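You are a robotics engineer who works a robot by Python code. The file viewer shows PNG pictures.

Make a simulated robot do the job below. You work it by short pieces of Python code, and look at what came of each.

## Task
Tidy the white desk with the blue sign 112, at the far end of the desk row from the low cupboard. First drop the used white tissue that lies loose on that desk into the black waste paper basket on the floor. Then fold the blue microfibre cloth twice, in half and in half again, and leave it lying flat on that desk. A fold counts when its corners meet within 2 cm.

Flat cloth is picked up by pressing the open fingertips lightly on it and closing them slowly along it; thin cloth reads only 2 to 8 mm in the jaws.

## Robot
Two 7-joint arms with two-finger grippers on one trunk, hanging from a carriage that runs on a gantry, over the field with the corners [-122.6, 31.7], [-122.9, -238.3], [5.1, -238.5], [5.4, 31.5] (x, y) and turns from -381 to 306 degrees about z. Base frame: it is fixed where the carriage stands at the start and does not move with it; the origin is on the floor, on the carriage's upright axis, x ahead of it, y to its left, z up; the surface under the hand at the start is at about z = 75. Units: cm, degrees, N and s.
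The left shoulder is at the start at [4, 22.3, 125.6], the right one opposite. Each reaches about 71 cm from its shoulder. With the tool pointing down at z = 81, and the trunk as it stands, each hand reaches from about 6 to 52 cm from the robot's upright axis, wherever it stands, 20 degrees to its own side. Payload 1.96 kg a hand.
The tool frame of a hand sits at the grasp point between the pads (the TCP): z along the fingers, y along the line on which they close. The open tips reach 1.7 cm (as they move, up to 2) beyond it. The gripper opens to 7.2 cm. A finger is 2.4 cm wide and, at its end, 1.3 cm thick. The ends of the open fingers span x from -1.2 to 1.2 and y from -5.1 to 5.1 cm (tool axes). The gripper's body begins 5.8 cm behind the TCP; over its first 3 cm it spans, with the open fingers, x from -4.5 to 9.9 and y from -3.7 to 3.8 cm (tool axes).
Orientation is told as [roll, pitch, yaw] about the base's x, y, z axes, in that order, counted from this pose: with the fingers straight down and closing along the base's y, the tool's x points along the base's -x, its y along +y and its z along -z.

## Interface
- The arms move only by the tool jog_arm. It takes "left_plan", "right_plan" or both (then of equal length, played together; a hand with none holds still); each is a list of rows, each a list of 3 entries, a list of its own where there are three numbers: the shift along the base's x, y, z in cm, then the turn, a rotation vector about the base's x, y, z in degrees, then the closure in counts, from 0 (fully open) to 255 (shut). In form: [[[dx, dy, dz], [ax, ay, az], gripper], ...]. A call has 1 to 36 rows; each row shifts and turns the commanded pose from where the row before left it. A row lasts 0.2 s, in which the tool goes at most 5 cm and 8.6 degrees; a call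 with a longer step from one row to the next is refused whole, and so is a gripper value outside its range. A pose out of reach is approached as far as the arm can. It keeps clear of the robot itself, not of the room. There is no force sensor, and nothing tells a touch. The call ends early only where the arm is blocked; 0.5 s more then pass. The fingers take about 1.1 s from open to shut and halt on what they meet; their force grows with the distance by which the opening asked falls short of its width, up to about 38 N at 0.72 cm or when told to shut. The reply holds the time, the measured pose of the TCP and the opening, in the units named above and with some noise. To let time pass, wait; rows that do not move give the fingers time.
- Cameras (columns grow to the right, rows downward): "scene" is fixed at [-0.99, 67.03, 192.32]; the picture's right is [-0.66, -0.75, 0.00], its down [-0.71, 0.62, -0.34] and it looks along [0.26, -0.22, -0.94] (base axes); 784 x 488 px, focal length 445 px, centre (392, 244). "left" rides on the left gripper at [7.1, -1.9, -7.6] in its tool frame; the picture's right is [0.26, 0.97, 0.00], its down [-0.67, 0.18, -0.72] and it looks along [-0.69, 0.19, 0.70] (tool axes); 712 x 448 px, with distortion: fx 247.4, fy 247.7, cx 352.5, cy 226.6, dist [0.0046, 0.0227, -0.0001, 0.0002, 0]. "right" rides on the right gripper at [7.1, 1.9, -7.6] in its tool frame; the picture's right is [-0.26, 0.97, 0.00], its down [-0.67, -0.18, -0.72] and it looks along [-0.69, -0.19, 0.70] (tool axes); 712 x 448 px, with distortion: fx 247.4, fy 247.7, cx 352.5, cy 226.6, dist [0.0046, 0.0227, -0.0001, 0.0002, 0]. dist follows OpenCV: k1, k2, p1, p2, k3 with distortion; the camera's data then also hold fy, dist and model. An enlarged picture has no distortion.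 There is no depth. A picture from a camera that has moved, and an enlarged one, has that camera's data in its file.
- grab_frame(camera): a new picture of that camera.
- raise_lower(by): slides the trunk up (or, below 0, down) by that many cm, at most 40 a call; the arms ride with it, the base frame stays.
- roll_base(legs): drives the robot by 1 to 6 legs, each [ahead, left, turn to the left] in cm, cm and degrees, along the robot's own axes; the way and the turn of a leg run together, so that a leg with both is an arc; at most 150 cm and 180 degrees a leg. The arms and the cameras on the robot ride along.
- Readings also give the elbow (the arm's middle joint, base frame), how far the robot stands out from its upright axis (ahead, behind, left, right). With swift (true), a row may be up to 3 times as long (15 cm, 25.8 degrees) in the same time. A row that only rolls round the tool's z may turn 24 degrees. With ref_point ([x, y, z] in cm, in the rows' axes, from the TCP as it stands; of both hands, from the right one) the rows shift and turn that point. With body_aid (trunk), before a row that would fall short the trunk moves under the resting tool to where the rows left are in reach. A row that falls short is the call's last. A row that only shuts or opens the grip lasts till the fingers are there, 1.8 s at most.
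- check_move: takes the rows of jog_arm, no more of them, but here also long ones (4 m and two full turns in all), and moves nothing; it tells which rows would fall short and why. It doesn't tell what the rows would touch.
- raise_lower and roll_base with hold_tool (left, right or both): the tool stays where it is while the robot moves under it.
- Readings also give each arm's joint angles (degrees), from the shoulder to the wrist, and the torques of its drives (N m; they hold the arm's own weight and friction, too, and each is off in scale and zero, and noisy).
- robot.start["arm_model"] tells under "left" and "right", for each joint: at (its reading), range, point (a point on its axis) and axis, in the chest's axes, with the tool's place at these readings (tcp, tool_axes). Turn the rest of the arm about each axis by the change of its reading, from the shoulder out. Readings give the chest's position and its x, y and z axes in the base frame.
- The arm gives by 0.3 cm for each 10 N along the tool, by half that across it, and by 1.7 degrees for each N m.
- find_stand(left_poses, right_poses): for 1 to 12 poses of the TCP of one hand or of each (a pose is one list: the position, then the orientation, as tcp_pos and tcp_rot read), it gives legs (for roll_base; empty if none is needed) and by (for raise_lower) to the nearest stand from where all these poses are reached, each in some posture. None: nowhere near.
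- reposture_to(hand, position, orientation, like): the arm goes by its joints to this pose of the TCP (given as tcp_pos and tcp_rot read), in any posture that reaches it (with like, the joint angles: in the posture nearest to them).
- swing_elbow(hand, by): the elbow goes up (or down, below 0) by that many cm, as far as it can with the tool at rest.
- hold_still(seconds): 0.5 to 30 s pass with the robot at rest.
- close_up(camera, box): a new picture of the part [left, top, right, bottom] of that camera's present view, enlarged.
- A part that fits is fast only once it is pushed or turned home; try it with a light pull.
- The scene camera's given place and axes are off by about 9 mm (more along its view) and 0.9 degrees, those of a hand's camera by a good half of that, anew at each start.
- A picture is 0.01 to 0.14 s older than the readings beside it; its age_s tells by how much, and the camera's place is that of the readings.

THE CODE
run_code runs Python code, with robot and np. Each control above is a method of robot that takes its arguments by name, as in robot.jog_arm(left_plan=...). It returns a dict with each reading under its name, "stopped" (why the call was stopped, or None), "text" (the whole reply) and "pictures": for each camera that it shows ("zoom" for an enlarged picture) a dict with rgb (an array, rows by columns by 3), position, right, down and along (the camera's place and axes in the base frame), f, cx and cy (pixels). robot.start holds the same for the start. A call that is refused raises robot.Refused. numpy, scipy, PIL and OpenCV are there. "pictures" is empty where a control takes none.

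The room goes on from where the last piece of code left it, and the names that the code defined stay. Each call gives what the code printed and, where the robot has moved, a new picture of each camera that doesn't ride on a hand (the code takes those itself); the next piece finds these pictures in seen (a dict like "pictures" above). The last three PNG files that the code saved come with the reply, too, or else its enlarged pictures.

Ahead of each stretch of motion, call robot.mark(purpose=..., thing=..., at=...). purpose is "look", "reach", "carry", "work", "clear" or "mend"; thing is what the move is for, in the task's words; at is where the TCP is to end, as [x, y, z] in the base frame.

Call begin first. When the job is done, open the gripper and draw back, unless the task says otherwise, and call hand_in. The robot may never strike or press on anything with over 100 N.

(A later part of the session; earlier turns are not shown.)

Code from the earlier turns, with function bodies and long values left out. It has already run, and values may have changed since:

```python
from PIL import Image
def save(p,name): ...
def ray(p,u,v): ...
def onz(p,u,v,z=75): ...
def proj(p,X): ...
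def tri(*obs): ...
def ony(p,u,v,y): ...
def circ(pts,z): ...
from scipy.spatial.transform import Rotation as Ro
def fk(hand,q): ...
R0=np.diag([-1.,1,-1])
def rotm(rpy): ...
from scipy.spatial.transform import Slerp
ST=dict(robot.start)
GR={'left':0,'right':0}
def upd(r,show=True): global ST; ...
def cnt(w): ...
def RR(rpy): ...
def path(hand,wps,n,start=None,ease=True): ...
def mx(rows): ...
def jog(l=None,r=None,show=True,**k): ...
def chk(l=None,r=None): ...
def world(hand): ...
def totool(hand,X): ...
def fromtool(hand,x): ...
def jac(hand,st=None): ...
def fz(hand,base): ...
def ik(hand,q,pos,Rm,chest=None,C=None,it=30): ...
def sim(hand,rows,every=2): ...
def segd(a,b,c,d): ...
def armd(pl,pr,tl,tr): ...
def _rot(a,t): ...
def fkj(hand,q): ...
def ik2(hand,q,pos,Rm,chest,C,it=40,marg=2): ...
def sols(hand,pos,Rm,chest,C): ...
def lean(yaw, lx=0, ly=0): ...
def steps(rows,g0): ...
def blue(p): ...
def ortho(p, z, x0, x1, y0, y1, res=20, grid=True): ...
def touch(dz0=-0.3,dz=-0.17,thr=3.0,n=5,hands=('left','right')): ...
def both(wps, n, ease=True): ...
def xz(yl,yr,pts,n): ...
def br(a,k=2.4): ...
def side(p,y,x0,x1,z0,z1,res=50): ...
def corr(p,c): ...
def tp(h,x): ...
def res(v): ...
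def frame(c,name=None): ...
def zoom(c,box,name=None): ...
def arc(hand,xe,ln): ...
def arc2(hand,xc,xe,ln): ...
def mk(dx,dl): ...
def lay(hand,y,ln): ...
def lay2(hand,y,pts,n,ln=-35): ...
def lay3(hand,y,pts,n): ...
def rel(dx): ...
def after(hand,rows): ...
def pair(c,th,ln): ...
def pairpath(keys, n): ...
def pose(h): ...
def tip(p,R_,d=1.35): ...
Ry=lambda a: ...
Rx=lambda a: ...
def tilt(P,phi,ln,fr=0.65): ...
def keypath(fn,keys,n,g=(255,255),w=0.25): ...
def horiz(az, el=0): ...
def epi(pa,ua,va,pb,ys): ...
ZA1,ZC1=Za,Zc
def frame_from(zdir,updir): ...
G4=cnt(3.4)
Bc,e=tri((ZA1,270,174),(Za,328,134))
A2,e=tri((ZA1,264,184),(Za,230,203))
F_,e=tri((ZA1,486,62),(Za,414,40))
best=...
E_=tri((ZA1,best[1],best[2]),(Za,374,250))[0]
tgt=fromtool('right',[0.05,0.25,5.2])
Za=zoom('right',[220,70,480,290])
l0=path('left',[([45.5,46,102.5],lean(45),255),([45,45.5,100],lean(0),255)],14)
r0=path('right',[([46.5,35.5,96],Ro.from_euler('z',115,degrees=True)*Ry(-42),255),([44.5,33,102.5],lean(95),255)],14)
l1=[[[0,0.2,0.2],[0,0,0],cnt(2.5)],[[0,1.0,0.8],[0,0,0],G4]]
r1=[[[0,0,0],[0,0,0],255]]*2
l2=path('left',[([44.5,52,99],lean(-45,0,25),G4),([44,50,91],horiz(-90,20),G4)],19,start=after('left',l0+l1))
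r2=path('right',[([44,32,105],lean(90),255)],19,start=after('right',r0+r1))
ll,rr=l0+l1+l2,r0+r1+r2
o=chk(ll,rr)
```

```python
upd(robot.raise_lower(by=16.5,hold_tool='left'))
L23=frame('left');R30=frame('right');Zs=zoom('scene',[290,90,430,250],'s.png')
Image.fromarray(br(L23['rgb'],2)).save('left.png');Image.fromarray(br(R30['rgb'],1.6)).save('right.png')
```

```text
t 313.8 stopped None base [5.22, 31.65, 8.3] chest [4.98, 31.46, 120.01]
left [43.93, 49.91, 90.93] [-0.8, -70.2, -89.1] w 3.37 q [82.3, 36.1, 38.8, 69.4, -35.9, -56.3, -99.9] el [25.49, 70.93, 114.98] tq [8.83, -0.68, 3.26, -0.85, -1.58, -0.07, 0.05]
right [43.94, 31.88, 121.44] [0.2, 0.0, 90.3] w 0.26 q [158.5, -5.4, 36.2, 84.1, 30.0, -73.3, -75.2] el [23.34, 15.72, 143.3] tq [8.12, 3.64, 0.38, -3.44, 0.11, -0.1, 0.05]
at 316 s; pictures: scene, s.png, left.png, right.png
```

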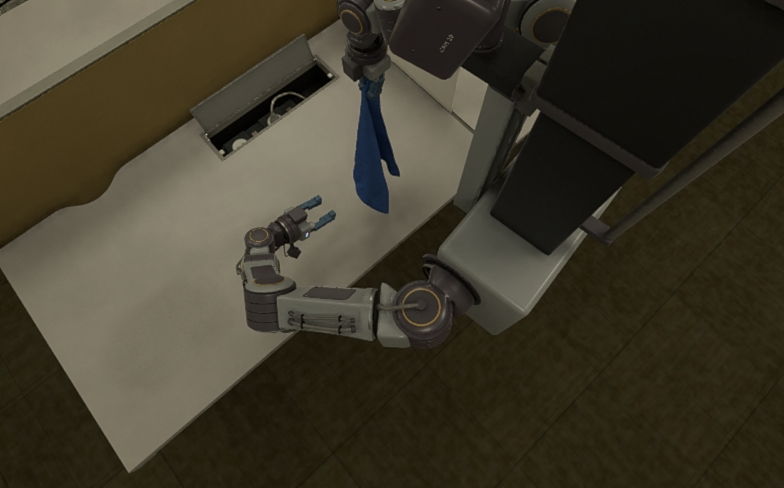

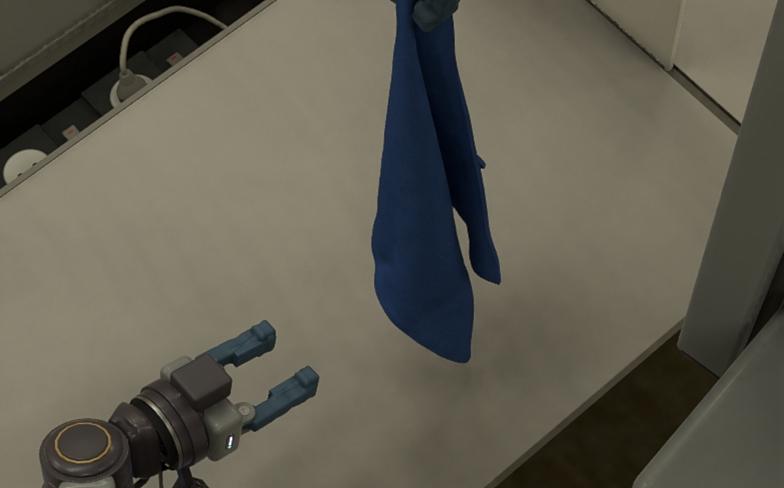

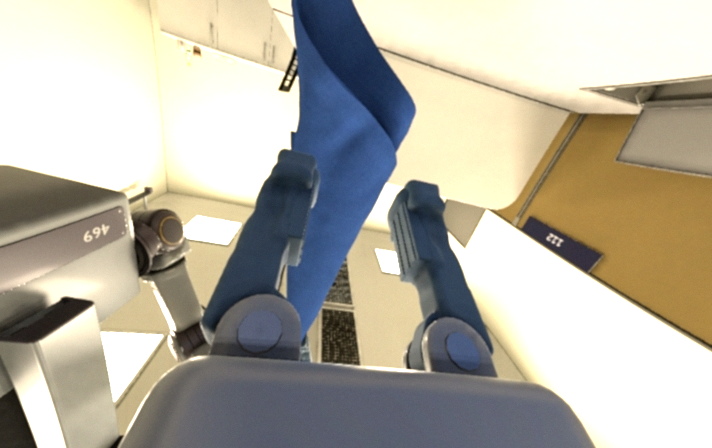

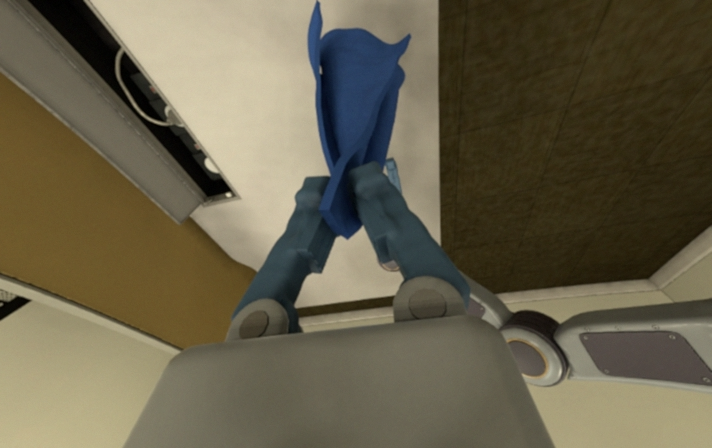

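```python
Zb=zoom('right',[260,0,450,130]);Image.fromarray(br(Zb['rgb'],2.3)).save('b.png')
Zc=zoom('right',[270,110,430,250]);Image.fromarray(br(Zc['rgb'],2.3)).save('c.png')
Za=zoom('left',[250,0,450,200]);Image.fromarray(br(Za['rgb'],3)).save('a.png')
for z in (86,88,90,92):print(z,onz(R30,319,1,z),onz(R30,410,35,z),proj(Zs,onz(R30,319,1,z)),proj(Zs,onz(R30,410,35,z)))
```

```text
86 [46.58 26.04 86.  ] [35.61 32.44 86.  ] [475.88 203.41] [506.11 331.98]
88 [46.36 25.99 88.  ] [35.9  32.09 88.  ] [477.78 192.69] [507.13 316.83]
90 [46.14 25.94 90.  ] [36.19 31.74 90.  ] [479.75 181.62] [508.17 301.2 ]
92 [45.92 25.88 92.  ] [36.47 31.39 92.  ] [481.79 170.18] [509.25 285.08]
at 320 s; pictures: b.png, c.png, a.png
```

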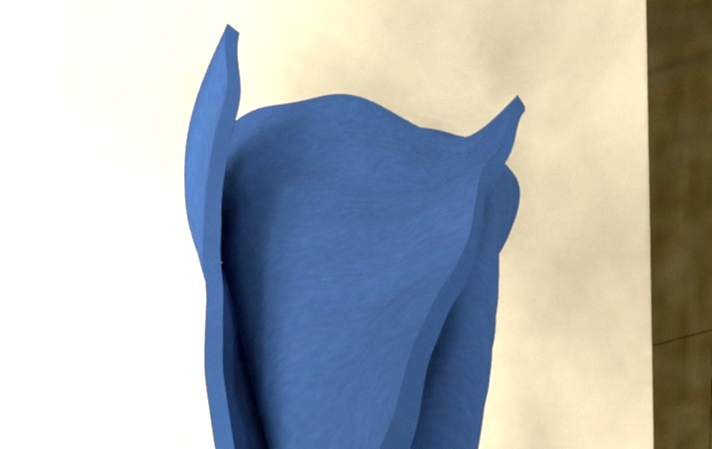

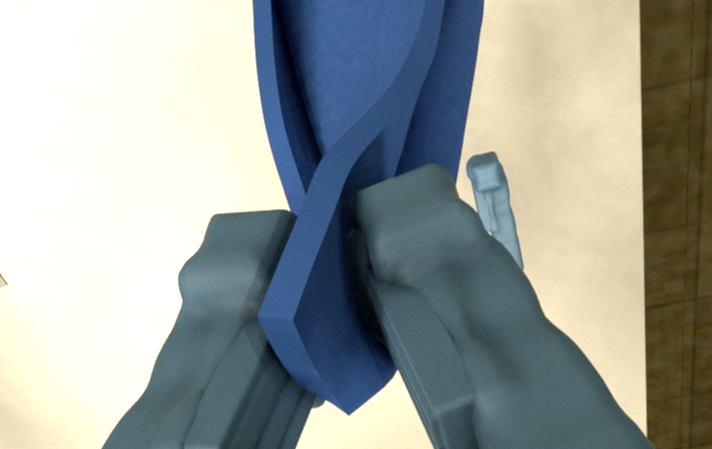

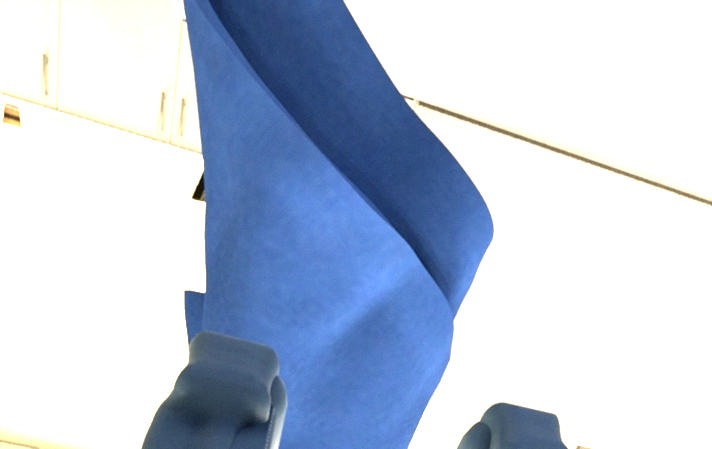

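```python
rr=path('right',[([46,32,121.5],lean(15),255),([48,32,121.5],lean(-60),255)],24)
ll=path('left',[([39,43.5,94],horiz(-60,10),G4)],24)
o=chk(ll,rr);pl=sim('left',ll,12)
assert 'short' not in o['text']
robot.mark(purpose='mend',thing='blue microfibre cloth',at=[43.3,36.1,93.5])
jog(ll,rr)
L24=frame('left');R31=frame('right');Zs=zoom('scene',[290,90,430,250],'s.png')
Za=zoom('left',[230,30,500,250]);Image.fromarray(br(Za['rgb'],2.8)).save('a.png')
Zb=zoom('right',[260,0,450,130]);Image.fromarray(br(Zb['rgb'],2.3)).save('b.png')
```

```text
L step (np.float64(0.41), np.float64(1.5))
R step (np.float64(0.2), np.float64(7.16))
every row is in reach
11 [41.47 46.7  92.47] err 0.01 [  87.   43.   34.   94.  -37.  -31. -106.] el [ 23.2   73.37 116.8 ] j5 [32.3  67.24 99.38]
23 [39.  43.5 94. ] err 0.00 [  83.   47.   35.  111.  -43.   -8. -115.] el [ 21.72  74.38 115.53] j5 [26.34 63.59 98.62]
t 328.6 stopped None base [5.22, 31.65, 8.3] chest [5.09, 31.48, 120.04]
left [38.99, 43.47, 94.02] [2.1, -80.0, -62.1] w 3.37 q [83.6, 46.1, 33.8, 111.5, -43.6, -7.9, -115.5] el [21.9, 74.24, 115.86] tq [6.54, -0.62, 3.45, 2.7, -2.06, -0.36, 0.08]
right [47.96, 32.01, 121.61] [-0.1, -0.1, -60.1] w 0.26 q [144.5, -13.8, 36.7, 58.0, 69.4, -78.1, 36.9] el [27.26, 20.02, 139.14] tq [9.78, 3.04, -0.41, -3.48, 0.13, -0.08, 0.1]
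at 332 s; pictures: scene, s.png, a.png, b.png
```

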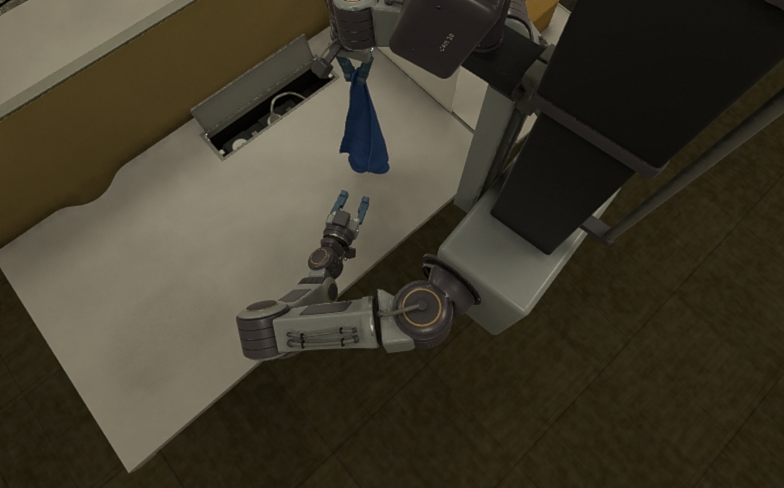

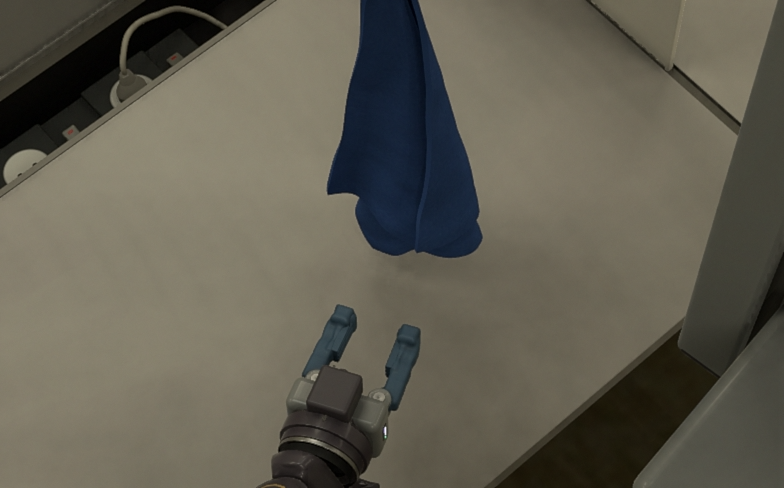

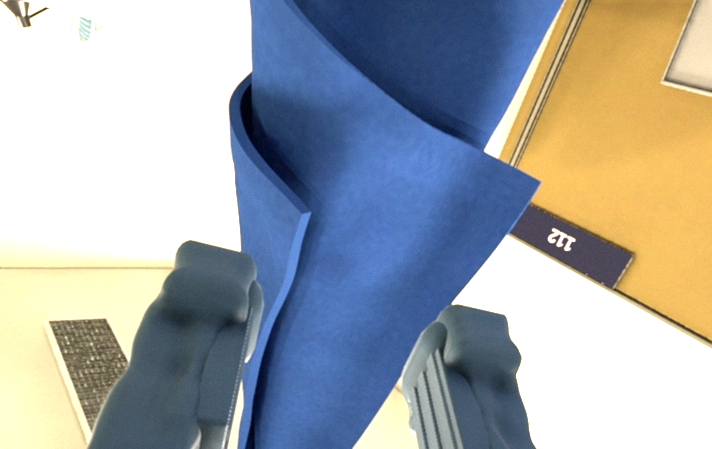

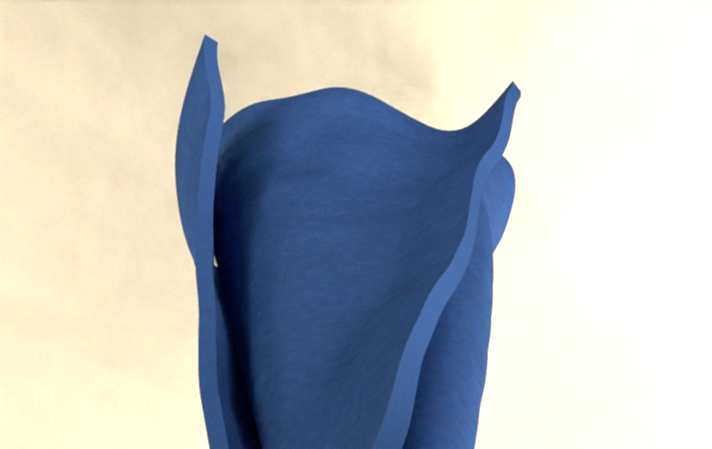

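```python
Ac,e=tri((Za,306,212),(Zb,210,37),(Zs,417,252));print('A',Ac,e,totool('left',Ac))
Ac2,e=tri((Za,306,212),(Zb,210,37));print(Ac2,e,totool('left',Ac2))
def match(pa,ua,va,pb,poly):
    pts=np.vstack([np.linspace(poly[i],poly[i+1],25) for i in range(len(poly)-1)])
    b=min((tri((pa,ua,va),(pb,u,v))[1][0],u,v) for u,v in pts);return tri((pa,ua,va),(pb,b[1],b[2]))[0],b
for u,v in ((290,275),(265,340),(248,440)):
    X,b=match(Za,u,v,Zs,[(417,252),(420,215),(428,160),(425,80),(420,20)]);print('edge',X,b,totool('left',X))
X,e=tri((Za,233,105),(Zb,182,160));print('bottom edge',X,e,totool('left',X))
```

```text
A [43.05 35.26 93.57] [0.09, 0.26, 0.2] [-1.15 -0.59  9.08]
[43.08 35.1  93.65] [0.15, 0.15] [-1.25 -0.64  9.21]
edge [43.38 34.81 96.08] (0.0, np.float64(418.875), np.float64(228.875)) [-3.71 -0.51  9.19]
edge [42.57 35.33 98.47] (0.0, np.float64(419.25), np.float64(224.25)) [-5.93 -0.94  7.93]
edge [ 44.87  32.07 107.  ] (0.0, np.float64(426.375), np.float64(116.66666666666666)) [-15.01  -0.51  10.37]
bottom edge [42.15 31.19 91.51] [0.14, 0.14] [ 0.33 -3.42 12.46]
at 332 s; pictures: none, as the robot has not moved
```

```python
Ac=np.array([43.07,35.17,93.62]);e1=np.array([0.08,-0.15,0.985]);e1/=np.linalg.norm(e1)
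az=-80;d=np.array([np.cos(np.radians(az)),np.sin(np.radians(az)),0]);d=d-e1*(d@e1);d/=np.linalg.norm(d)
Rg=frame_from(d,e1);side_=np.cross(d,-e1)
fin=Ac+1.55*e1+0.5*d-0.35*side_;pre=fin-5*d
ll=path('left',[(pre,Rg,G4),(fin,Rg,G4)],9);o=chk(l=ll);assert 'short' not in o['text']
jog(l=ll)
Za=zoom('left',[230,70,500,290]);Image.fromarray(br(Za['rgb'],2.8)).save('a.png')
Zb=zoom('right',[260,0,450,130]);Image.fromarray(br(Zb['rgb'],2.3)).save('b.png')
for x in ([1.55,0.35,-0.5],[0,0,1.4]):print(x,proj(Za,fromtool('left',x)))
```

```text
L step (np.float64(2.01), np.float64(4.81))
every row is in reach
t 337.7 stopped None base [5.22, 31.65, 8.3] chest [5.1, 31.48, 120.09]
left [43.06, 34.32, 95.39] [-19.7, -79.9, -60.7] w 3.37 q [82.9, 26.7, 45.0, 90.1, -34.9, -24.0, -98.1] el [27.94, 67.46, 115.36] tq [8.64, -1.06, 4.43, 1.19, -1.96, -0.13, 0.15]
right [47.97, 32.06, 121.6] [-0.1, 0.0, -60.1] w 0.26 q [144.4, -13.8, 36.8, 58.0, 69.4, -78.0, 36.9] el [27.34, 20.32, 139.14] tq [10.38, 3.75, -0.41, -3.26, 0.07, -0.1, 0.05]
[1.55, 0.35, -0.5] [370.23 259.33]
[0, 0, 1.4] [327.71 253.5 ]
at 339 s; pictures: scene, a.png, b.png
```

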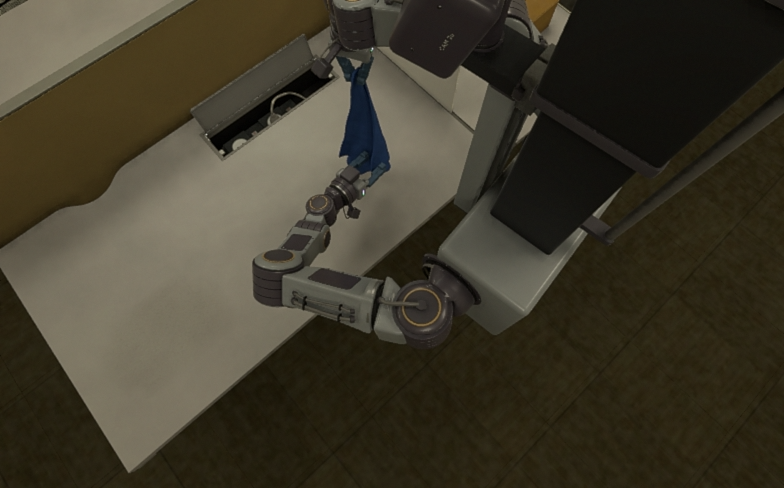

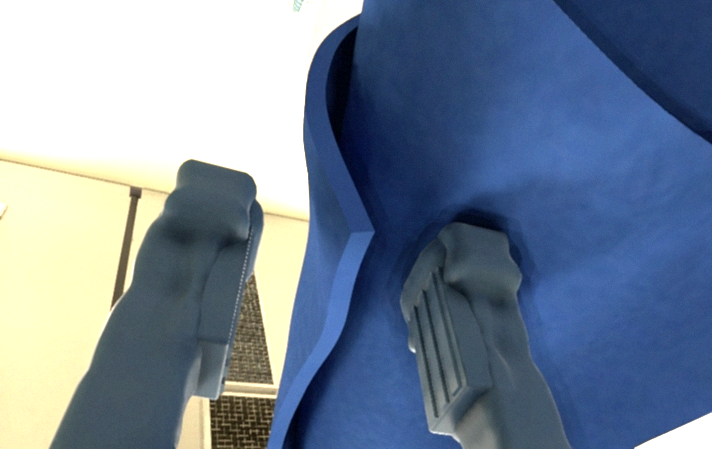

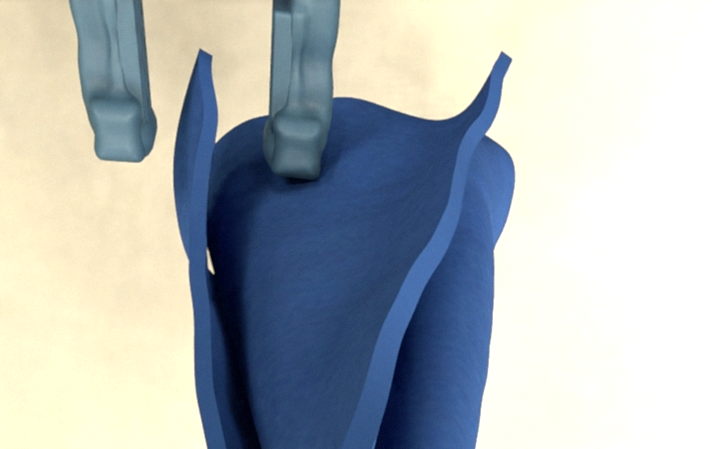

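```python
print(ST.keys())
print(GR)
p=frame('left','l.png'); p2=frame('scene','s.png'); p3=frame('right','r.png')
```

```text
dict_keys(['stopped', 'text', 'time_s', 'left_tcp_pos', 'left_tcp_rot', 'left_gripper_width', 'left_joint angles', 'left_joint torques', 'left_elbow', 'right_tcp_pos', 'right_tcp_rot', 'right_gripper_width', 'right_joint angles', 'right_joint torques', 'right_elbow', "left joints allow a turn about the tool's z of", 'trunk travel left (down, up)', 'robot x, y, heading', 'stands out', 'chest position', 'chest axes', 'pictures'])
{'left': 135, 'right': 255}
at 344 s; pictures: l.png, s.png, r.png
```

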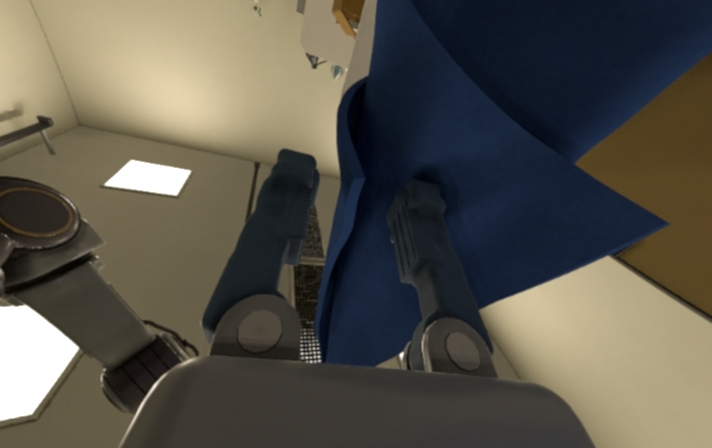

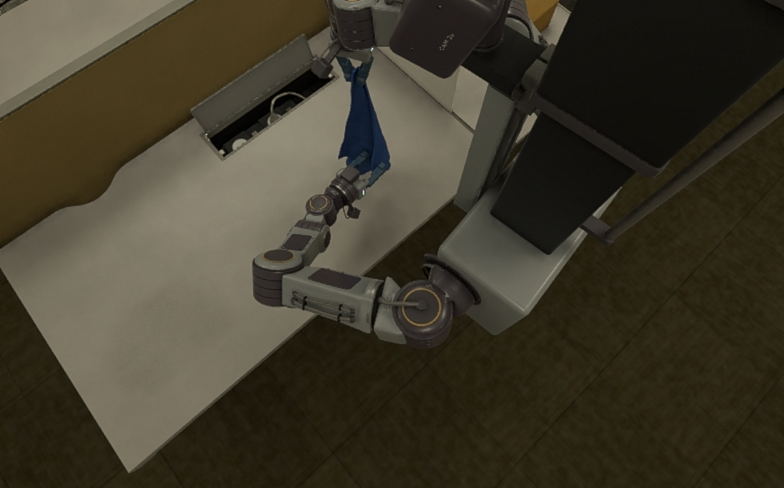

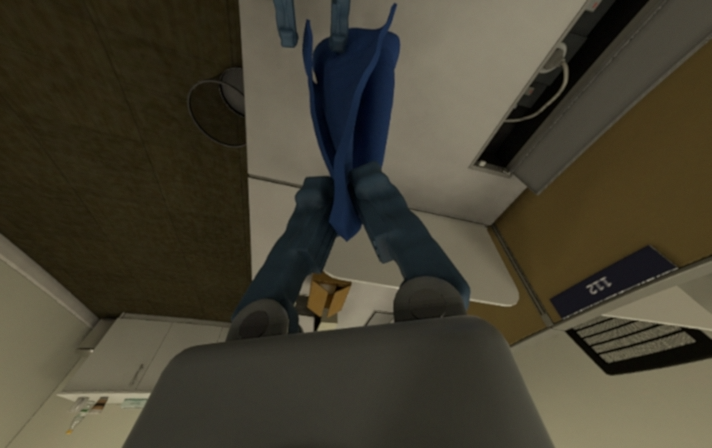

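```python
for k in ST:
    if k not in('text','pictures'):print(k,ST[k])
z1=zoom('right',[250,0,420,110],'z1.png');Image.fromarray(br(z1['rgb'],1.8)).save('z1.png')
z2=zoom('left',[230,60,480,280],'z2.png');Image.fromarray(br(z2['rgb'],2.4)).save('z2.png')
z3=zoom('scene',[310,110,420,220],'z3.png');Image.fromarray(br(z3['rgb'],1.8)).save('z3.png')
```

```text
stopped None
time_s 337.7
left_tcp_pos [43.06, 34.32, 95.39]
left_tcp_rot [-19.7, -79.9, -60.7]
left_gripper_width 3.37
left_joint angles [82.9, 26.7, 45.0, 90.1, -34.9, -24.0, -98.1]
left_joint torques [8.64, -1.06, 4.43, 1.19, -1.96, -0.13, 0.15]
left_elbow [27.94, 67.46, 115.36]
right_tcp_pos [47.97, 32.06, 121.6]
right_tcp_rot [-0.1, 0.0, -60.1]
right_gripper_width 0.26
right_joint angles [144.4, -13.8, 36.8, 58.0, 69.4, -78.0, 36.9]
right_joint torques [10.38, 3.75, -0.41, -3.26, 0.07, -0.1, 0.05]
right_elbow [27.34, 20.32, 139.14]
left joints allow a turn about the tool's z of [100.0, -320.0]
trunk travel left (down, up) [-52.3, 31.7]
robot x, y, heading [5.22, 31.65, 8.3]
stands out [47.2, 9.4, 39.6, 28.4]
chest position [5.1, 31.48, 120.09]
chest axes [[0.9898, 0.1426, 0.0], [-0.1426, 0.9898, -0.0001], [0.0, 0.0001, 1.0]]
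at 349 s; pictures: z1.png, z2.png, z3.png
```

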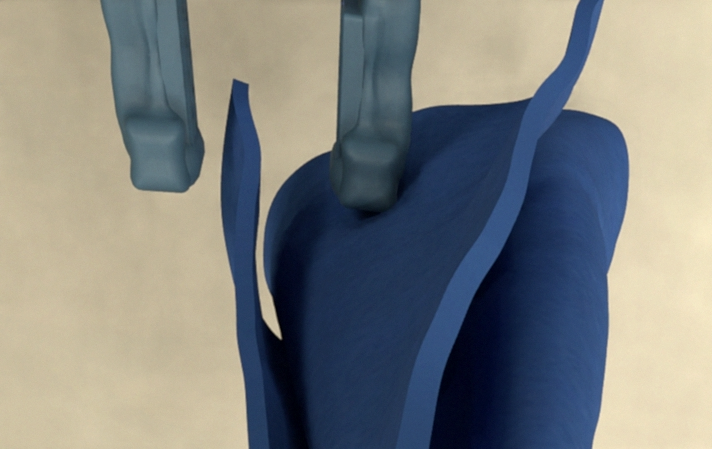

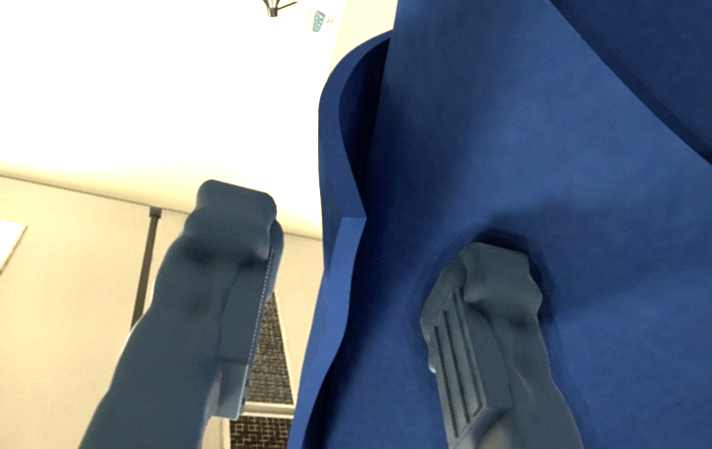

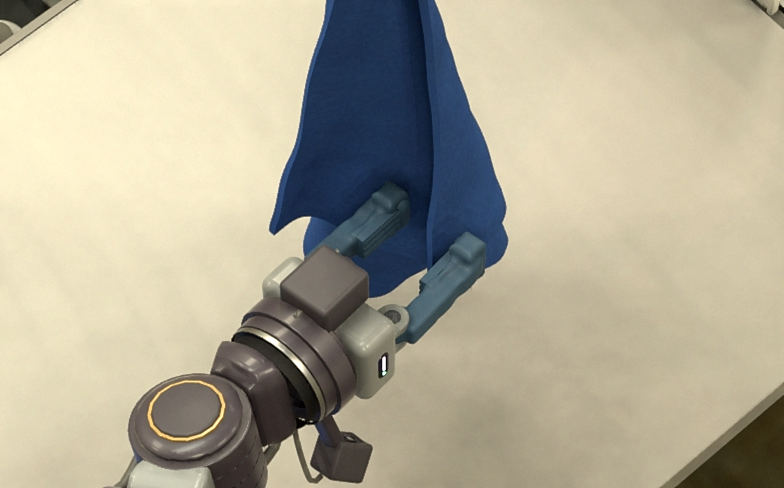

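```python
robot.mark(purpose='reach',thing='blue microfibre cloth',at=[43.06,34.32,95.39])
jog([[[0,0,0],[0,0,0],g] for g in (165,195,225,255,255)],None)
z1=zoom('right',[250,0,420,110],'z1.png');Image.fromarray(br(z1['rgb'],1.8)).save('z1.png')
z2=zoom('left',[230,60,480,280],'z2.png');Image.fromarray(br(z2['rgb'],2.4)).save('z2.png')
z3=zoom('scene',[310,110,420,220],'z3.png');Image.fromarray(br(z3['rgb'],1.8)).save('z3.png')
```

```text
t 356.0 stopped None base [5.22, 31.65, 8.3] chest [5.1, 31.48, 120.09]
left [43.05, 34.35, 95.4] [-19.6, -79.9, -60.8] w 0.38 q [82.9, 26.7, 44.9, 90.2, -34.9, -23.9, -98.1] el [27.85, 67.53, 115.25] tq [8.46, -0.88, 4.5, 1.01, -2.05, -0.23, 0.11]
right [47.97, 32.06, 121.61] [-0.1, -0.1, -60.1] w 0.19 q [144.4, -13.8, 36.8, 58.0, 69.5, -78.0, 36.9] el [27.52, 20.21, 139.18] tq [9.88, 3.51, -0.17, -3.62, 0.14, -0.01, 0.03]
at 359 s; pictures: scene, z1.png, z2.png, z3.png
```

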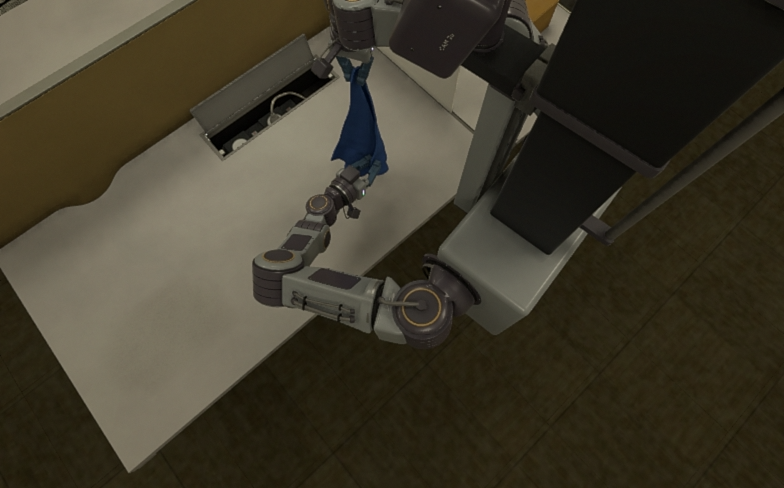

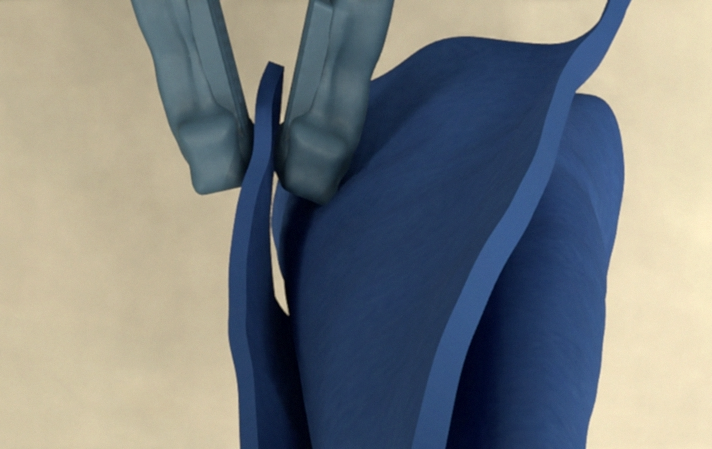

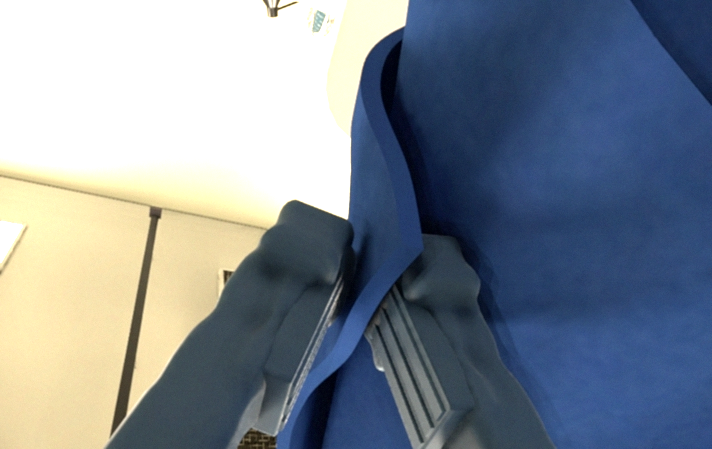

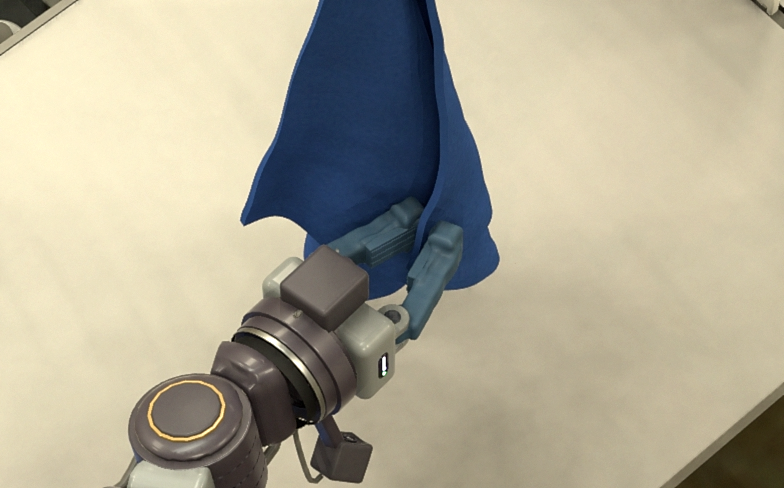

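```python
import time
def Cof(h): return Ro.from_euler('z',h,degrees=True).as_matrix()
def reach_all(hand,poses,chest,C):
    out=[]
    for p,R_ in poses:
        s=sols(hand,p,R_.as_matrix()@R0,np.array(chest),C)
        out.append(len(s))
    return out
y0=38
def P1(hand,x,y0):
    yaw=0 if hand=='left' else 180
    return [([x,y0+dy,z],lean(yaw,0,ly)) for dy,z,ly in ((-1,108,0),(7,98,0),(20,87,5),(11,87,-20),(2,77.8,-38))]
t0=time.time()
for xl in (28.7,31.8):
  for H in (45,60,75):
    for yb in (15,24,31.5):
      for cz in (104,112):
        a=reach_all('left',P1('left',xl,y0),[5.1,yb,cz],Cof(H));b=reach_all('right',P1('right',xl+29,y0),[5.1,yb,cz],Cof(H))
        print(xl,H,yb,cz,a,b,'OK' if min(a+b)>0 else '')
print(time.time()-t0)
```

```text
28.7 45 15 104 [4, 4, 4, 4, 0] [4, 0, 0, 4, 4] 
28.7 45 15 112 [2, 4, 4, 4, 0] [4, 0, 0, 0, 4] 
28.7 45 24 104 [2, 4, 4, 4, 0] [4, 4, 0, 4, 4] 
28.7 45 24 112 [4, 4, 4, 4, 0] [4, 4, 0, 4, 4] 
28.7 45 31.5 104 [4, 4, 4, 0, 0] [4, 4, 4, 4, 4] 
28.7 45 31.5 112 [4, 4, 4, 0, 0] [4, 4, 4, 4, 4] 
28.7 60 15 104 [4, 4, 4, 4, 0] [4, 4, 0, 4, 4] 
28.7 60 15 112 [4, 4, 4, 4, 0] [4, 4, 0, 4, 4] 
28.7 60 24 104 [0, 4, 4, 0, 0] [4, 4, 4, 4, 4] 
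28.7 60 24 112 [0, 4, 4, 0, 0] [4, 4, 0, 4, 4] 
28.7 60 31.5 104 [0, 0, 4, 0, 0] [3, 4, 4, 4, 4] 
28.7 60 31.5 112 [0, 0, 4, 0, 0] [3, 4, 4, 4, 4] 
28.7 75 15 104 [0, 0, 0, 0, 0] [4, 4, 0, 4, 4] 
28.7 75 15 112 [0, 0, 0, 0, 0] [4, 4, 0, 4, 4] 
28.7 75 24 104 [0, 0, 0, 0, 0] [3, 4, 4, 4, 4] 
28.7 75 24 112 [0, 0, 0, 0, 0] [3, 4, 4, 4, 4] 
28.7 75 31.5 104 [0, 0, 0, 0, 0] [4, 3, 4, 3, 4] 
28.7 75 31.5 112 [0, 0, 0, 0, 0] [4, 3, 4, 4, 3] 
31.8 45 15 104 [4, 4, 4, 4, 0] [0, 0, 0, 0, 4] 
31.8 45 15 112 [4, 4, 4, 4, 0] [4, 0, 0, 0, 4] 
31.8 45 24 104 [4, 4, 4, 4, 0] [4, 4, 0, 4, 4] 
31.8 45 24 112 [4, 4, 4, 4, 0] [4, 4, 0, 4, 4] 
31.8 45 31.5 104 [0, 4, 4, 0, 0] [4, 4, 0, 4, 4] 
31.8 45 31.5 112 [0, 4, 4, 0, 0] [4, 4, 0, 4, 4] 
31.8 60 15 104 [0, 0, 0, 0, 0] [4, 4, 0, 4, 4] 
31.8 60 15 112 [0, 0, 0, 0, 4] [4, 4, 0, 4, 4] 
31.8 60 24 104 [0, 0, 0, 0, 0] [4, 4, 0, 4, 4] 
31.8 60 24 112 [0, 0, 0, 0, 0] [4, 4, 0, 4, 4] 
31.8 60 31.5 104 [0, 0, 0, 0, 0] [3, 4, 4, 4, 4] 
31.8 60 31.5 112 [0, 0, 0, 0, 0] [4, 4, 4, 4, 4] 
31.8 75 15 104 [0, 0, 0, 0, 0] [4, 4, 0, 4, 4] 
31.8 75 15 112 [0, 0, 0, 0, 0] [4, 4, 0, 4, 4] 
31.8 75 24 104 [0, 0, 0, 0, 0] [4, 4, 4, 4, 4] 
31.8 75 24 112 [0, 0, 0, 0, 0] [4, 4, 4, 4, 4] 
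31.8 75 31.5 104 [0, 0, 0, 0, 0] [4, 3, 4, 3, 4] 
31.8 75 31.5 112 [0, 0, 0, 0, 0] [4, 3, 4, 4, 4] 
17.220970392227173
at 359 s; pictures: none, as the robot has not moved
```

```python
def P1d(hand,x,y0,d):
    yaw=0 if hand=='left' else 180
    return [([x,y0+d*dy,z],lean(yaw,0,d*ly)) for dy,z,ly in ((-1,108,0),(19,88,0),(11,86,-20),(2,77.8,-35))]
t0=time.time()
for xl in (28.7,):
 for d in (1,-1):
  for H in (35,45,55):
    for yc in (46,52,58):
      for cz in (104,):
        y0=yc-8*d
        a=reach_all('left',P1d('left',xl,y0,d),[5.1,31.5,cz],Cof(H));b=reach_all('right',P1d('right',xl+29,y0,d),[5.1,31.5,cz],Cof(H))
        print(xl,d,H,yc,cz,a,b,'OK' if min(a+b)>0 else '')
print(time.time()-t0)
```

```text
28.7 1 35 46 104 [3, 4, 4, 0] [4, 0, 4, 4] 
28.7 1 35 52 104 [2, 4, 4, 0] [4, 0, 4, 4] 
28.7 1 35 58 104 [2, 4, 4, 0] [0, 0, 4, 4] 
28.7 1 45 46 104 [4, 4, 0, 0] [4, 4, 4, 4] 
28.7 1 45 52 104 [2, 4, 4, 0] [4, 0, 4, 4] 
28.7 1 45 58 104 [2, 4, 4, 0] [4, 0, 4, 4] 
28.7 1 55 46 104 [0, 4, 0, 0] [3, 4, 4, 4] 
28.7 1 55 52 104 [2, 4, 0, 0] [4, 4, 4, 4] 
28.7 1 55 58 104 [4, 4, 4, 0] [4, 0, 4, 4] 
28.7 -1 35 46 104 [2, 4, 4, 4] [0, 4, 4, 0] 
28.7 -1 35 52 104 [4, 4, 4, 4] [0, 4, 4, 0] 
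28.7 -1 35 58 104 [4, 4, 4, 4] [0, 4, 0, 0] 
28.7 -1 45 46 104 [4, 0, 4, 4] [0, 4, 4, 0] 
28.7 -1 45 52 104 [4, 4, 4, 4] [0, 4, 4, 0] 
28.7 -1 45 58 104 [4, 4, 4, 4] [0, 4, 0, 0] 
28.7 -1 55 46 104 [4, 0, 4, 4] [4, 4, 4, 4] 
28.7 -1 55 52 104 [4, 0, 4, 4] [0, 4, 4, 0] 
28.7 -1 55 58 104 [4, 4, 4, 4] [0, 4, 4, 0] 
5.957741737365723
at 359 s; pictures: none, as the robot has not moved
```

```python
def P1e(hand,x,y0,d,lf,out):
    yaw=0 if hand=='left' else 180
    lx=-out
    return [([x,y0+d*dy,z],lean(yaw,lx,ly)) for dy,z,ly in ((0,106.5,-5),(18,89,0),(10,85,-d*10),(2,77.8,-d*lf))]
t0=time.time();xl=28.7
for d in (1,-1):
  for H in (40,48,56):
    for yc in (42,46,50):
      for cz in (100,108):
        y0=yc-8*d
        a=reach_all('left',P1e('left',xl,y0,d,25,8),[5.1,31.5,cz],Cof(H));b=reach_all('right',P1e('right',xl+29,y0,d,25,0),[5.1,31.5,cz],Cof(H))
        print(d,H,yc,cz,a,b,'OK' if min(a+b)>0 else '')
print(time.time()-t0)
```

```text
1 40 42 100 [0, 4, 4, 0] [4, 4, 4, 4] 
1 40 42 108 [4, 4, 4, 0] [4, 4, 4, 4] 
1 40 46 100 [3, 4, 4, 0] [4, 4, 4, 4] 
1 40 46 108 [4, 4, 4, 0] [4, 4, 4, 4] 
1 40 50 100 [3, 4, 4, 0] [4, 0, 4, 4] 
1 40 50 108 [4, 4, 4, 0] [4, 0, 4, 4] 
1 48 42 100 [0, 4, 4, 0] [3, 4, 4, 4] 
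1 48 42 108 [0, 4, 0, 0] [4, 4, 4, 4] 
1 48 46 100 [0, 4, 4, 0] [4, 4, 4, 4] 
1 48 46 108 [4, 4, 4, 0] [4, 4, 4, 4] 
1 48 50 100 [3, 4, 4, 0] [4, 4, 4, 4] 
1 48 50 108 [4, 4, 4, 0] [4, 4, 4, 4] 
1 56 42 100 [0, 4, 0, 0] [3, 4, 4, 4] 
1 56 42 108 [0, 4, 0, 0] [3, 4, 4, 4] 
1 56 46 100 [0, 4, 4, 0] [3, 4, 4, 4] 
1 56 46 108 [0, 4, 0, 0] [4, 4, 4, 4] 
1 56 50 100 [0, 4, 4, 0] [4, 4, 4, 4] 
1 56 50 108 [4, 4, 4, 0] [4, 4, 4, 4] 
-1 40 42 100 [2, 0, 4, 4] [4, 4, 4, 4] 
-1 40 42 108 [2, 0, 4, 4] [4, 4, 4, 0] 
-1 40 46 100 [2, 4, 4, 4] [0, 4, 4, 0] 
-1 40 46 108 [2, 0, 4, 4] [4, 4, 4, 0] 
-1 40 50 100 [2, 4, 4, 4] [0, 4, 4, 0] 
-1 40 50 108 [2, 4, 4, 4] [0, 4, 4, 0] 
-1 48 42 100 [2, 0, 4, 4] [4, 4, 4, 4] 
-1 48 42 108 [4, 0, 4, 4] [4, 4, 4, 4] 
-1 48 46 100 [2, 0, 4, 4] [4, 4, 4, 4] 
-1 48 46 108 [2, 0, 4, 4] [4, 4, 4, 4] 
-1 48 50 100 [2, 4, 4, 4] [0, 4, 4, 0] 
-1 48 50 108 [2, 4, 4, 4] [4, 4, 4, 0] 
-1 56 42 100 [2, 0, 4, 4] [4, 4, 4, 4] 
-1 56 42 108 [4, 0, 4, 4] [4, 4, 4, 4] 
-1 56 46 100 [2, 0, 4, 4] [4, 4, 4, 4] 
-1 56 46 108 [4, 0, 4, 4] [4, 4, 4, 4] 
-1 56 50 100 [4, 0, 4, 4] [4, 4, 4, 4] 
-1 56 50 108 [4, 0, 4, 4] [4, 4, 4, 0] 
11.463739395141602
at 359 s; pictures: none, as the robot has not moved
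```

```python
za=zoom('scene',[325,45,395,135],'z1.png');Image.fromarray(br(za['rgb'],2.6)).save('z1.png')
zb=zoom('right',[270,90,430,260],'z2.png');Image.fromarray(br(zb['rgb'],2.6)).save('z2.png')
zc=zoom('left',[300,0,712,448],'z3.png');Image.fromarray(br(zc['rgb'],2.4)).save('z3.png')
X,e=tri((z1,275,63),(z2,422,243));print(X,e,totool('left',X) if True else None)
```

```text
[43.39 34.77 93.31] [0.22, 0.22] [ 2.1   0.52 -0.  ]
at 364 s; pictures: z1.png, z2.png, z3.png
```

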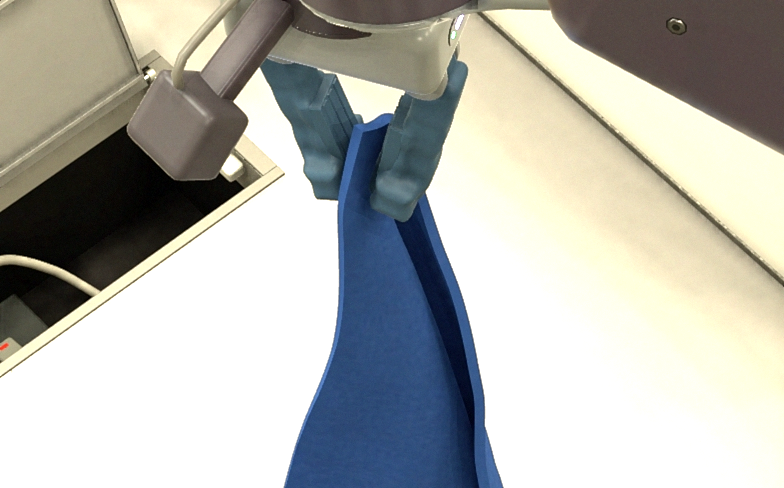

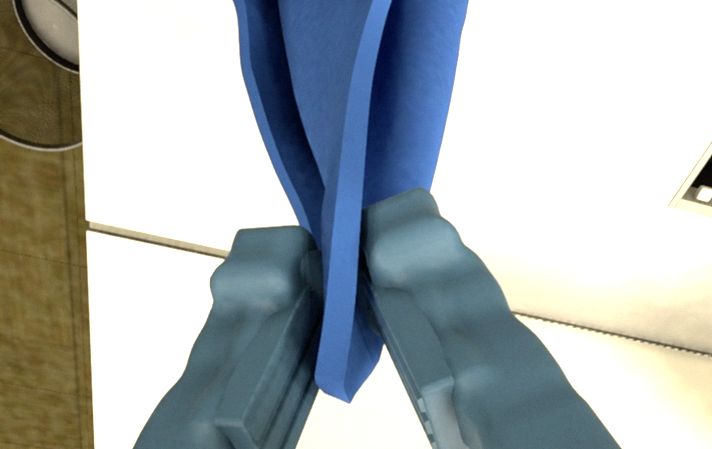

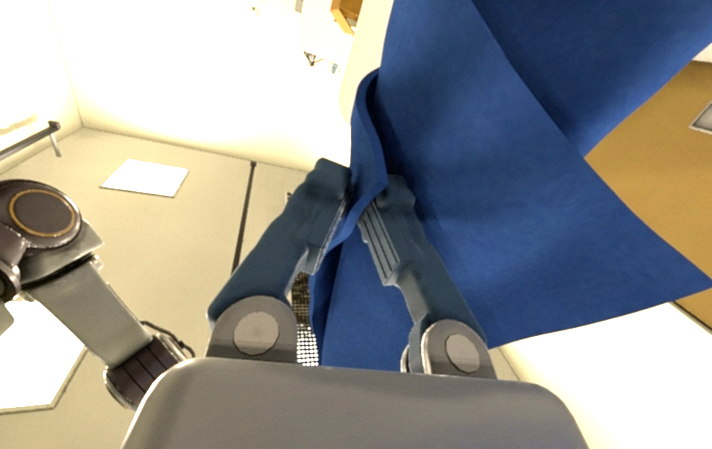

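```python
def ybranch(pos,H,cz,yb=31.5,lx=0,ly=0):
    # most clockwise yaw reachable with J7 positive
    best=None
    for q0 in ([144,-14,37,58,69,-78,120],[120,10,60,80,70,-50,120],[110,30,80,70,75,-30,120]):
        q=np.array(q0,float);last=None
        for yaw in range(-100,-200,-5):
            q,e,p=ik2('right',q,pos,lean(yaw,lx,ly).as_matrix()@R0,np.array([5.1,yb,cz]),Cof(H))
            if e<0.15 and q[6]>0: last=(yaw,np.round(q),np.round(p[3]))
            elif last is not None: break
        if last and (best is None or last[0]<best[0]):best=last
    return best
for H in (10,25,40):
  for cz in (104,):
    for pos,ly in (([58,46,107],0),([58,30,89],0),([58,44,78],25),([58,30,78],-25),([58,44,78],-25)):
        print(H,cz,pos,ly,ybranch(pos,H,cz,ly=ly))
```

```text
10 104 [58, 46, 107] 0 None
10 104 [58, 30, 89] 0 (-195, array([107., -16.,  27.,  25.,  71., -68., 158.]), array([ 35.,  23., 109.]))
10 104 [58, 44, 78] 25 None
10 104 [58, 30, 78] -25 (-195, array([ 90.,  16.,  76.,  51.,  60., -26., 156.]), array([ 39.,  10., 103.]))
10 104 [58, 44, 78] -25 (-170, array([ 85., -19.,  34.,  12.,  25., -59., 170.]), array([ 35.,  24., 100.]))
25 104 [58, 46, 107] 0 None
25 104 [58, 30, 89] 0 (-195, array([118.,  23.,  55.,  68.,  79., -32., 170.]), array([ 42.,  15., 114.]))
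25 104 [58, 44, 78] 25 None
25 104 [58, 30, 78] -25 (-195, array([ 96.,  48.,  70.,  82.,  53., -18., 169.]), array([ 43.,   5., 105.]))
25 104 [58, 44, 78] -25 (-195, array([ 89.,  19.,  80.,  54.,  59., -17., 170.]), array([ 44.,  19., 103.]))
40 104 [58, 46, 107] 0 (-190, array([ 124.,   -9.,  -15.,   26.,   63., -109.,  168.]), array([ 38.,  34., 116.]))
40 104 [58, 30, 89] 0 (-185, array([132.,  49.,  46.,  92.,  79., -26., 170.]), array([ 46.,  13., 115.]))
40 104 [58, 44, 78] 25 (-180, array([ 85., -12., -11.,  17.,  63., -84., 170.]), array([39., 37., 99.]))
40 104 [58, 30, 78] -25 (-195, array([100.,  76.,  68.,  99.,  55., -12., 170.]), array([ 45.,   4., 105.]))
40 104 [58, 44, 78] -25 (-195, array([ 72.,  47., 111.,  78.,  71.,   3., 170.]), array([48., 16., 99.]))
at 364 s; pictures: none, as the robot has not moved
```

```python
def solR(pos,R_,chest,C,marg=2):
    best=None
    for q0 in ([120,10,55,70,70,-40,155],[100,30,75,70,60,-20,160],[110,-10,10,30,65,-80,160]):
        q,e,p=ik2('right',q0,pos,R_.as_matrix()@R0,np.array(chest),C,marg=marg)
        if e<0.15 and q[6]>0 and p[3][2]>90: return q,p
    return None
def solL(pos,R_,chest,C,marg=2):
    for q0 in ([120,10,40,100,40,-40,0],[110,20,70,100,70,-30,0],[120,15,0,100,0,-40,0]):
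        q,e,p=ik2('left',q0,pos,R_.as_matrix()@R0,np.array(chest),C,marg=marg)
        if e<0.15 and p[3][2]>90: return q,p
    return None
def keys1(y0,d,lf): return [(y0,106.5,0),(y0+d*16,90,-d*5),(y0+d*9,85,-d*12),(y0+d*2,77.8,-d*lf)]
res=[];t0=time.time()
for d in (1,-1):
  for H in (20,28,36,44):
    for yc in (32,36,40,44):
      for cz in (104,):
        ch=[5.1,31.5,cz];C=Cof(H);ks=keys1(yc-8*d,d,22)
        a=[int(solL([29,y,z],lean(0,-5,l),ch,C) is not None) for y,z,l in ks]
        b=[int(solR([58,y,z],lean(180,0,l),ch,C) is not None) for y,z,l in ks]
        print(d,H,yc,cz,a,b,'OK' if min(a+b) else '')
print(time.time()-t0)
```

```text
1 20 32 104 [0, 1, 0, 0] [1, 1, 1, 1] 
1 20 36 104 [1, 1, 1, 0] [1, 0, 1, 1] 
1 20 40 104 [1, 1, 1, 0] [1, 0, 1, 1] 
1 20 44 104 [1, 1, 1, 0] [1, 0, 1, 1] 
1 28 32 104 [0, 1, 0, 0] [1, 1, 1, 1] 
1 28 36 104 [1, 1, 0, 0] [1, 1, 1, 1] 
1 28 40 104 [1, 1, 1, 0] [1, 1, 1, 1] 
1 28 44 104 [1, 1, 1, 0] [1, 0, 1, 1] 
1 36 32 104 [0, 1, 0, 0] [1, 1, 1, 1] 
1 36 36 104 [0, 1, 0, 0] [1, 1, 1, 1] 
1 36 40 104 [1, 1, 1, 0] [1, 1, 1, 1] 
1 36 44 104 [1, 1, 1, 0] [1, 1, 1, 1] 
1 44 32 104 [0, 1, 0, 0] [1, 1, 1, 1] 
1 44 36 104 [0, 1, 0, 0] [1, 1, 1, 1] 
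1 44 40 104 [0, 1, 0, 0] [1, 1, 1, 1] 
1 44 44 104 [1, 1, 1, 0] [1, 1, 1, 1] 
-1 20 32 104 [1, 0, 1, 1] [0, 1, 1, 0] 
-1 20 36 104 [1, 1, 1, 1] [0, 1, 1, 0] 
-1 20 40 104 [1, 1, 1, 1] [0, 1, 0, 0] 
-1 20 44 104 [1, 1, 1, 1] [0, 1, 0, 0] 
-1 28 32 104 [1, 0, 1, 1] [1, 1, 1, 1] 
-1 28 36 104 [1, 0, 1, 1] [0, 1, 1, 0] 
-1 28 40 104 [1, 1, 1, 1] [0, 1, 1, 0] 
-1 28 44 104 [1, 1, 1, 1] [0, 1, 1, 0] 
-1 36 32 104 [1, 0, 1, 1] [1, 1, 1, 1] 
-1 36 36 104 [1, 0, 1, 1] [1, 1, 1, 1] 
-1 36 40 104 [1, 1, 1, 1] [0, 1, 1, 0] 
-1 36 44 104 [1, 1, 1, 1] [0, 1, 1, 0] 
-1 44 32 104 [1, 0, 0, 1] [1, 1, 1, 1] 
-1 44 36 104 [1, 0, 1, 1] [1, 1, 1, 1] 
-1 44 40 104 [1, 0, 1, 1] [1, 1, 1, 1] 
-1 44 44 104 [1, 1, 1, 1] [0, 1, 1, 0] 
8.074954271316528
at 364 s; pictures: none, as the robot has not moved
```

```python
def tocur(p,R_,xb,yb,H,cz):
    b=ST['robot x, y, heading'];Rz=Ro.from_euler('z',b[2]-H,degrees=True)
    q=Rz.apply([p[0]-xb,p[1]-yb,0])+[b[0],b[1],p[2]+ST['chest position'][2]-cz]
    return q,Rz*R_
def rows_from(hand,poses,g=255,sub=1):
    p,R_=pose(hand);out=[]
    for q,Q in poses:
        d=(np.array(q)-p)/sub;rv=np.degrees((Q*R_.inv()).as_rotvec())/sub
        out+=[[d.tolist(),rv.tolist(),g]]*sub;p,R_=np.array(q),Q
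    return out
def trial(H,y0,cz,lb=15,lf=22,xl=29,out=5,yb=31.6,show=True):
    ks=[(y0,106.5,0),(y0-8,98,lb*.6),(y0-16,90,lb),(y0-9,85,18),(y0-2,77.8,lf)]
    L=[tocur([xl,y,z],lean(0,-out,l),5.2,yb,H,cz) for y,z,l in ks]
    R=[tocur([xl+29,y,z],lean(180,0,l),5.2,yb,H,cz) for y,z,l in ks]
    pl,Rl=pose('left');pr,Rr=pose('right')
    # mid poses of the spread
    Lm=((pl+L[0][0])/2+[-2,0,-3],Slerp([0,1],Ro.concatenate([Rl,L[0][1]]))(0.5))
    yr=-60.1+((-180-(H-8.3))+60.1)/2
    Rm=((pr+R[0][0])/2,lean(yr))
    l=rows_from('left',[Lm]+L,sub=4);r=rows_from('right',[Rm]+R,sub=4)
    o=robot.check_move(left_plan=l,right_plan=r)
    print(H,y0,cz,lb,lf,'->',o['text'][:600]);return o
for H,y0,cz in ((36,44,106),(42,46,106),(46,48,106)):
    trial(H,y0,cz)
```

```text
36 44 106 15 22 -> every row is in reach
42 46 106 15 22 -> every row is in reach
46 48 106 15 22 -> every row is in reach
at 368 s; pictures: scene
```

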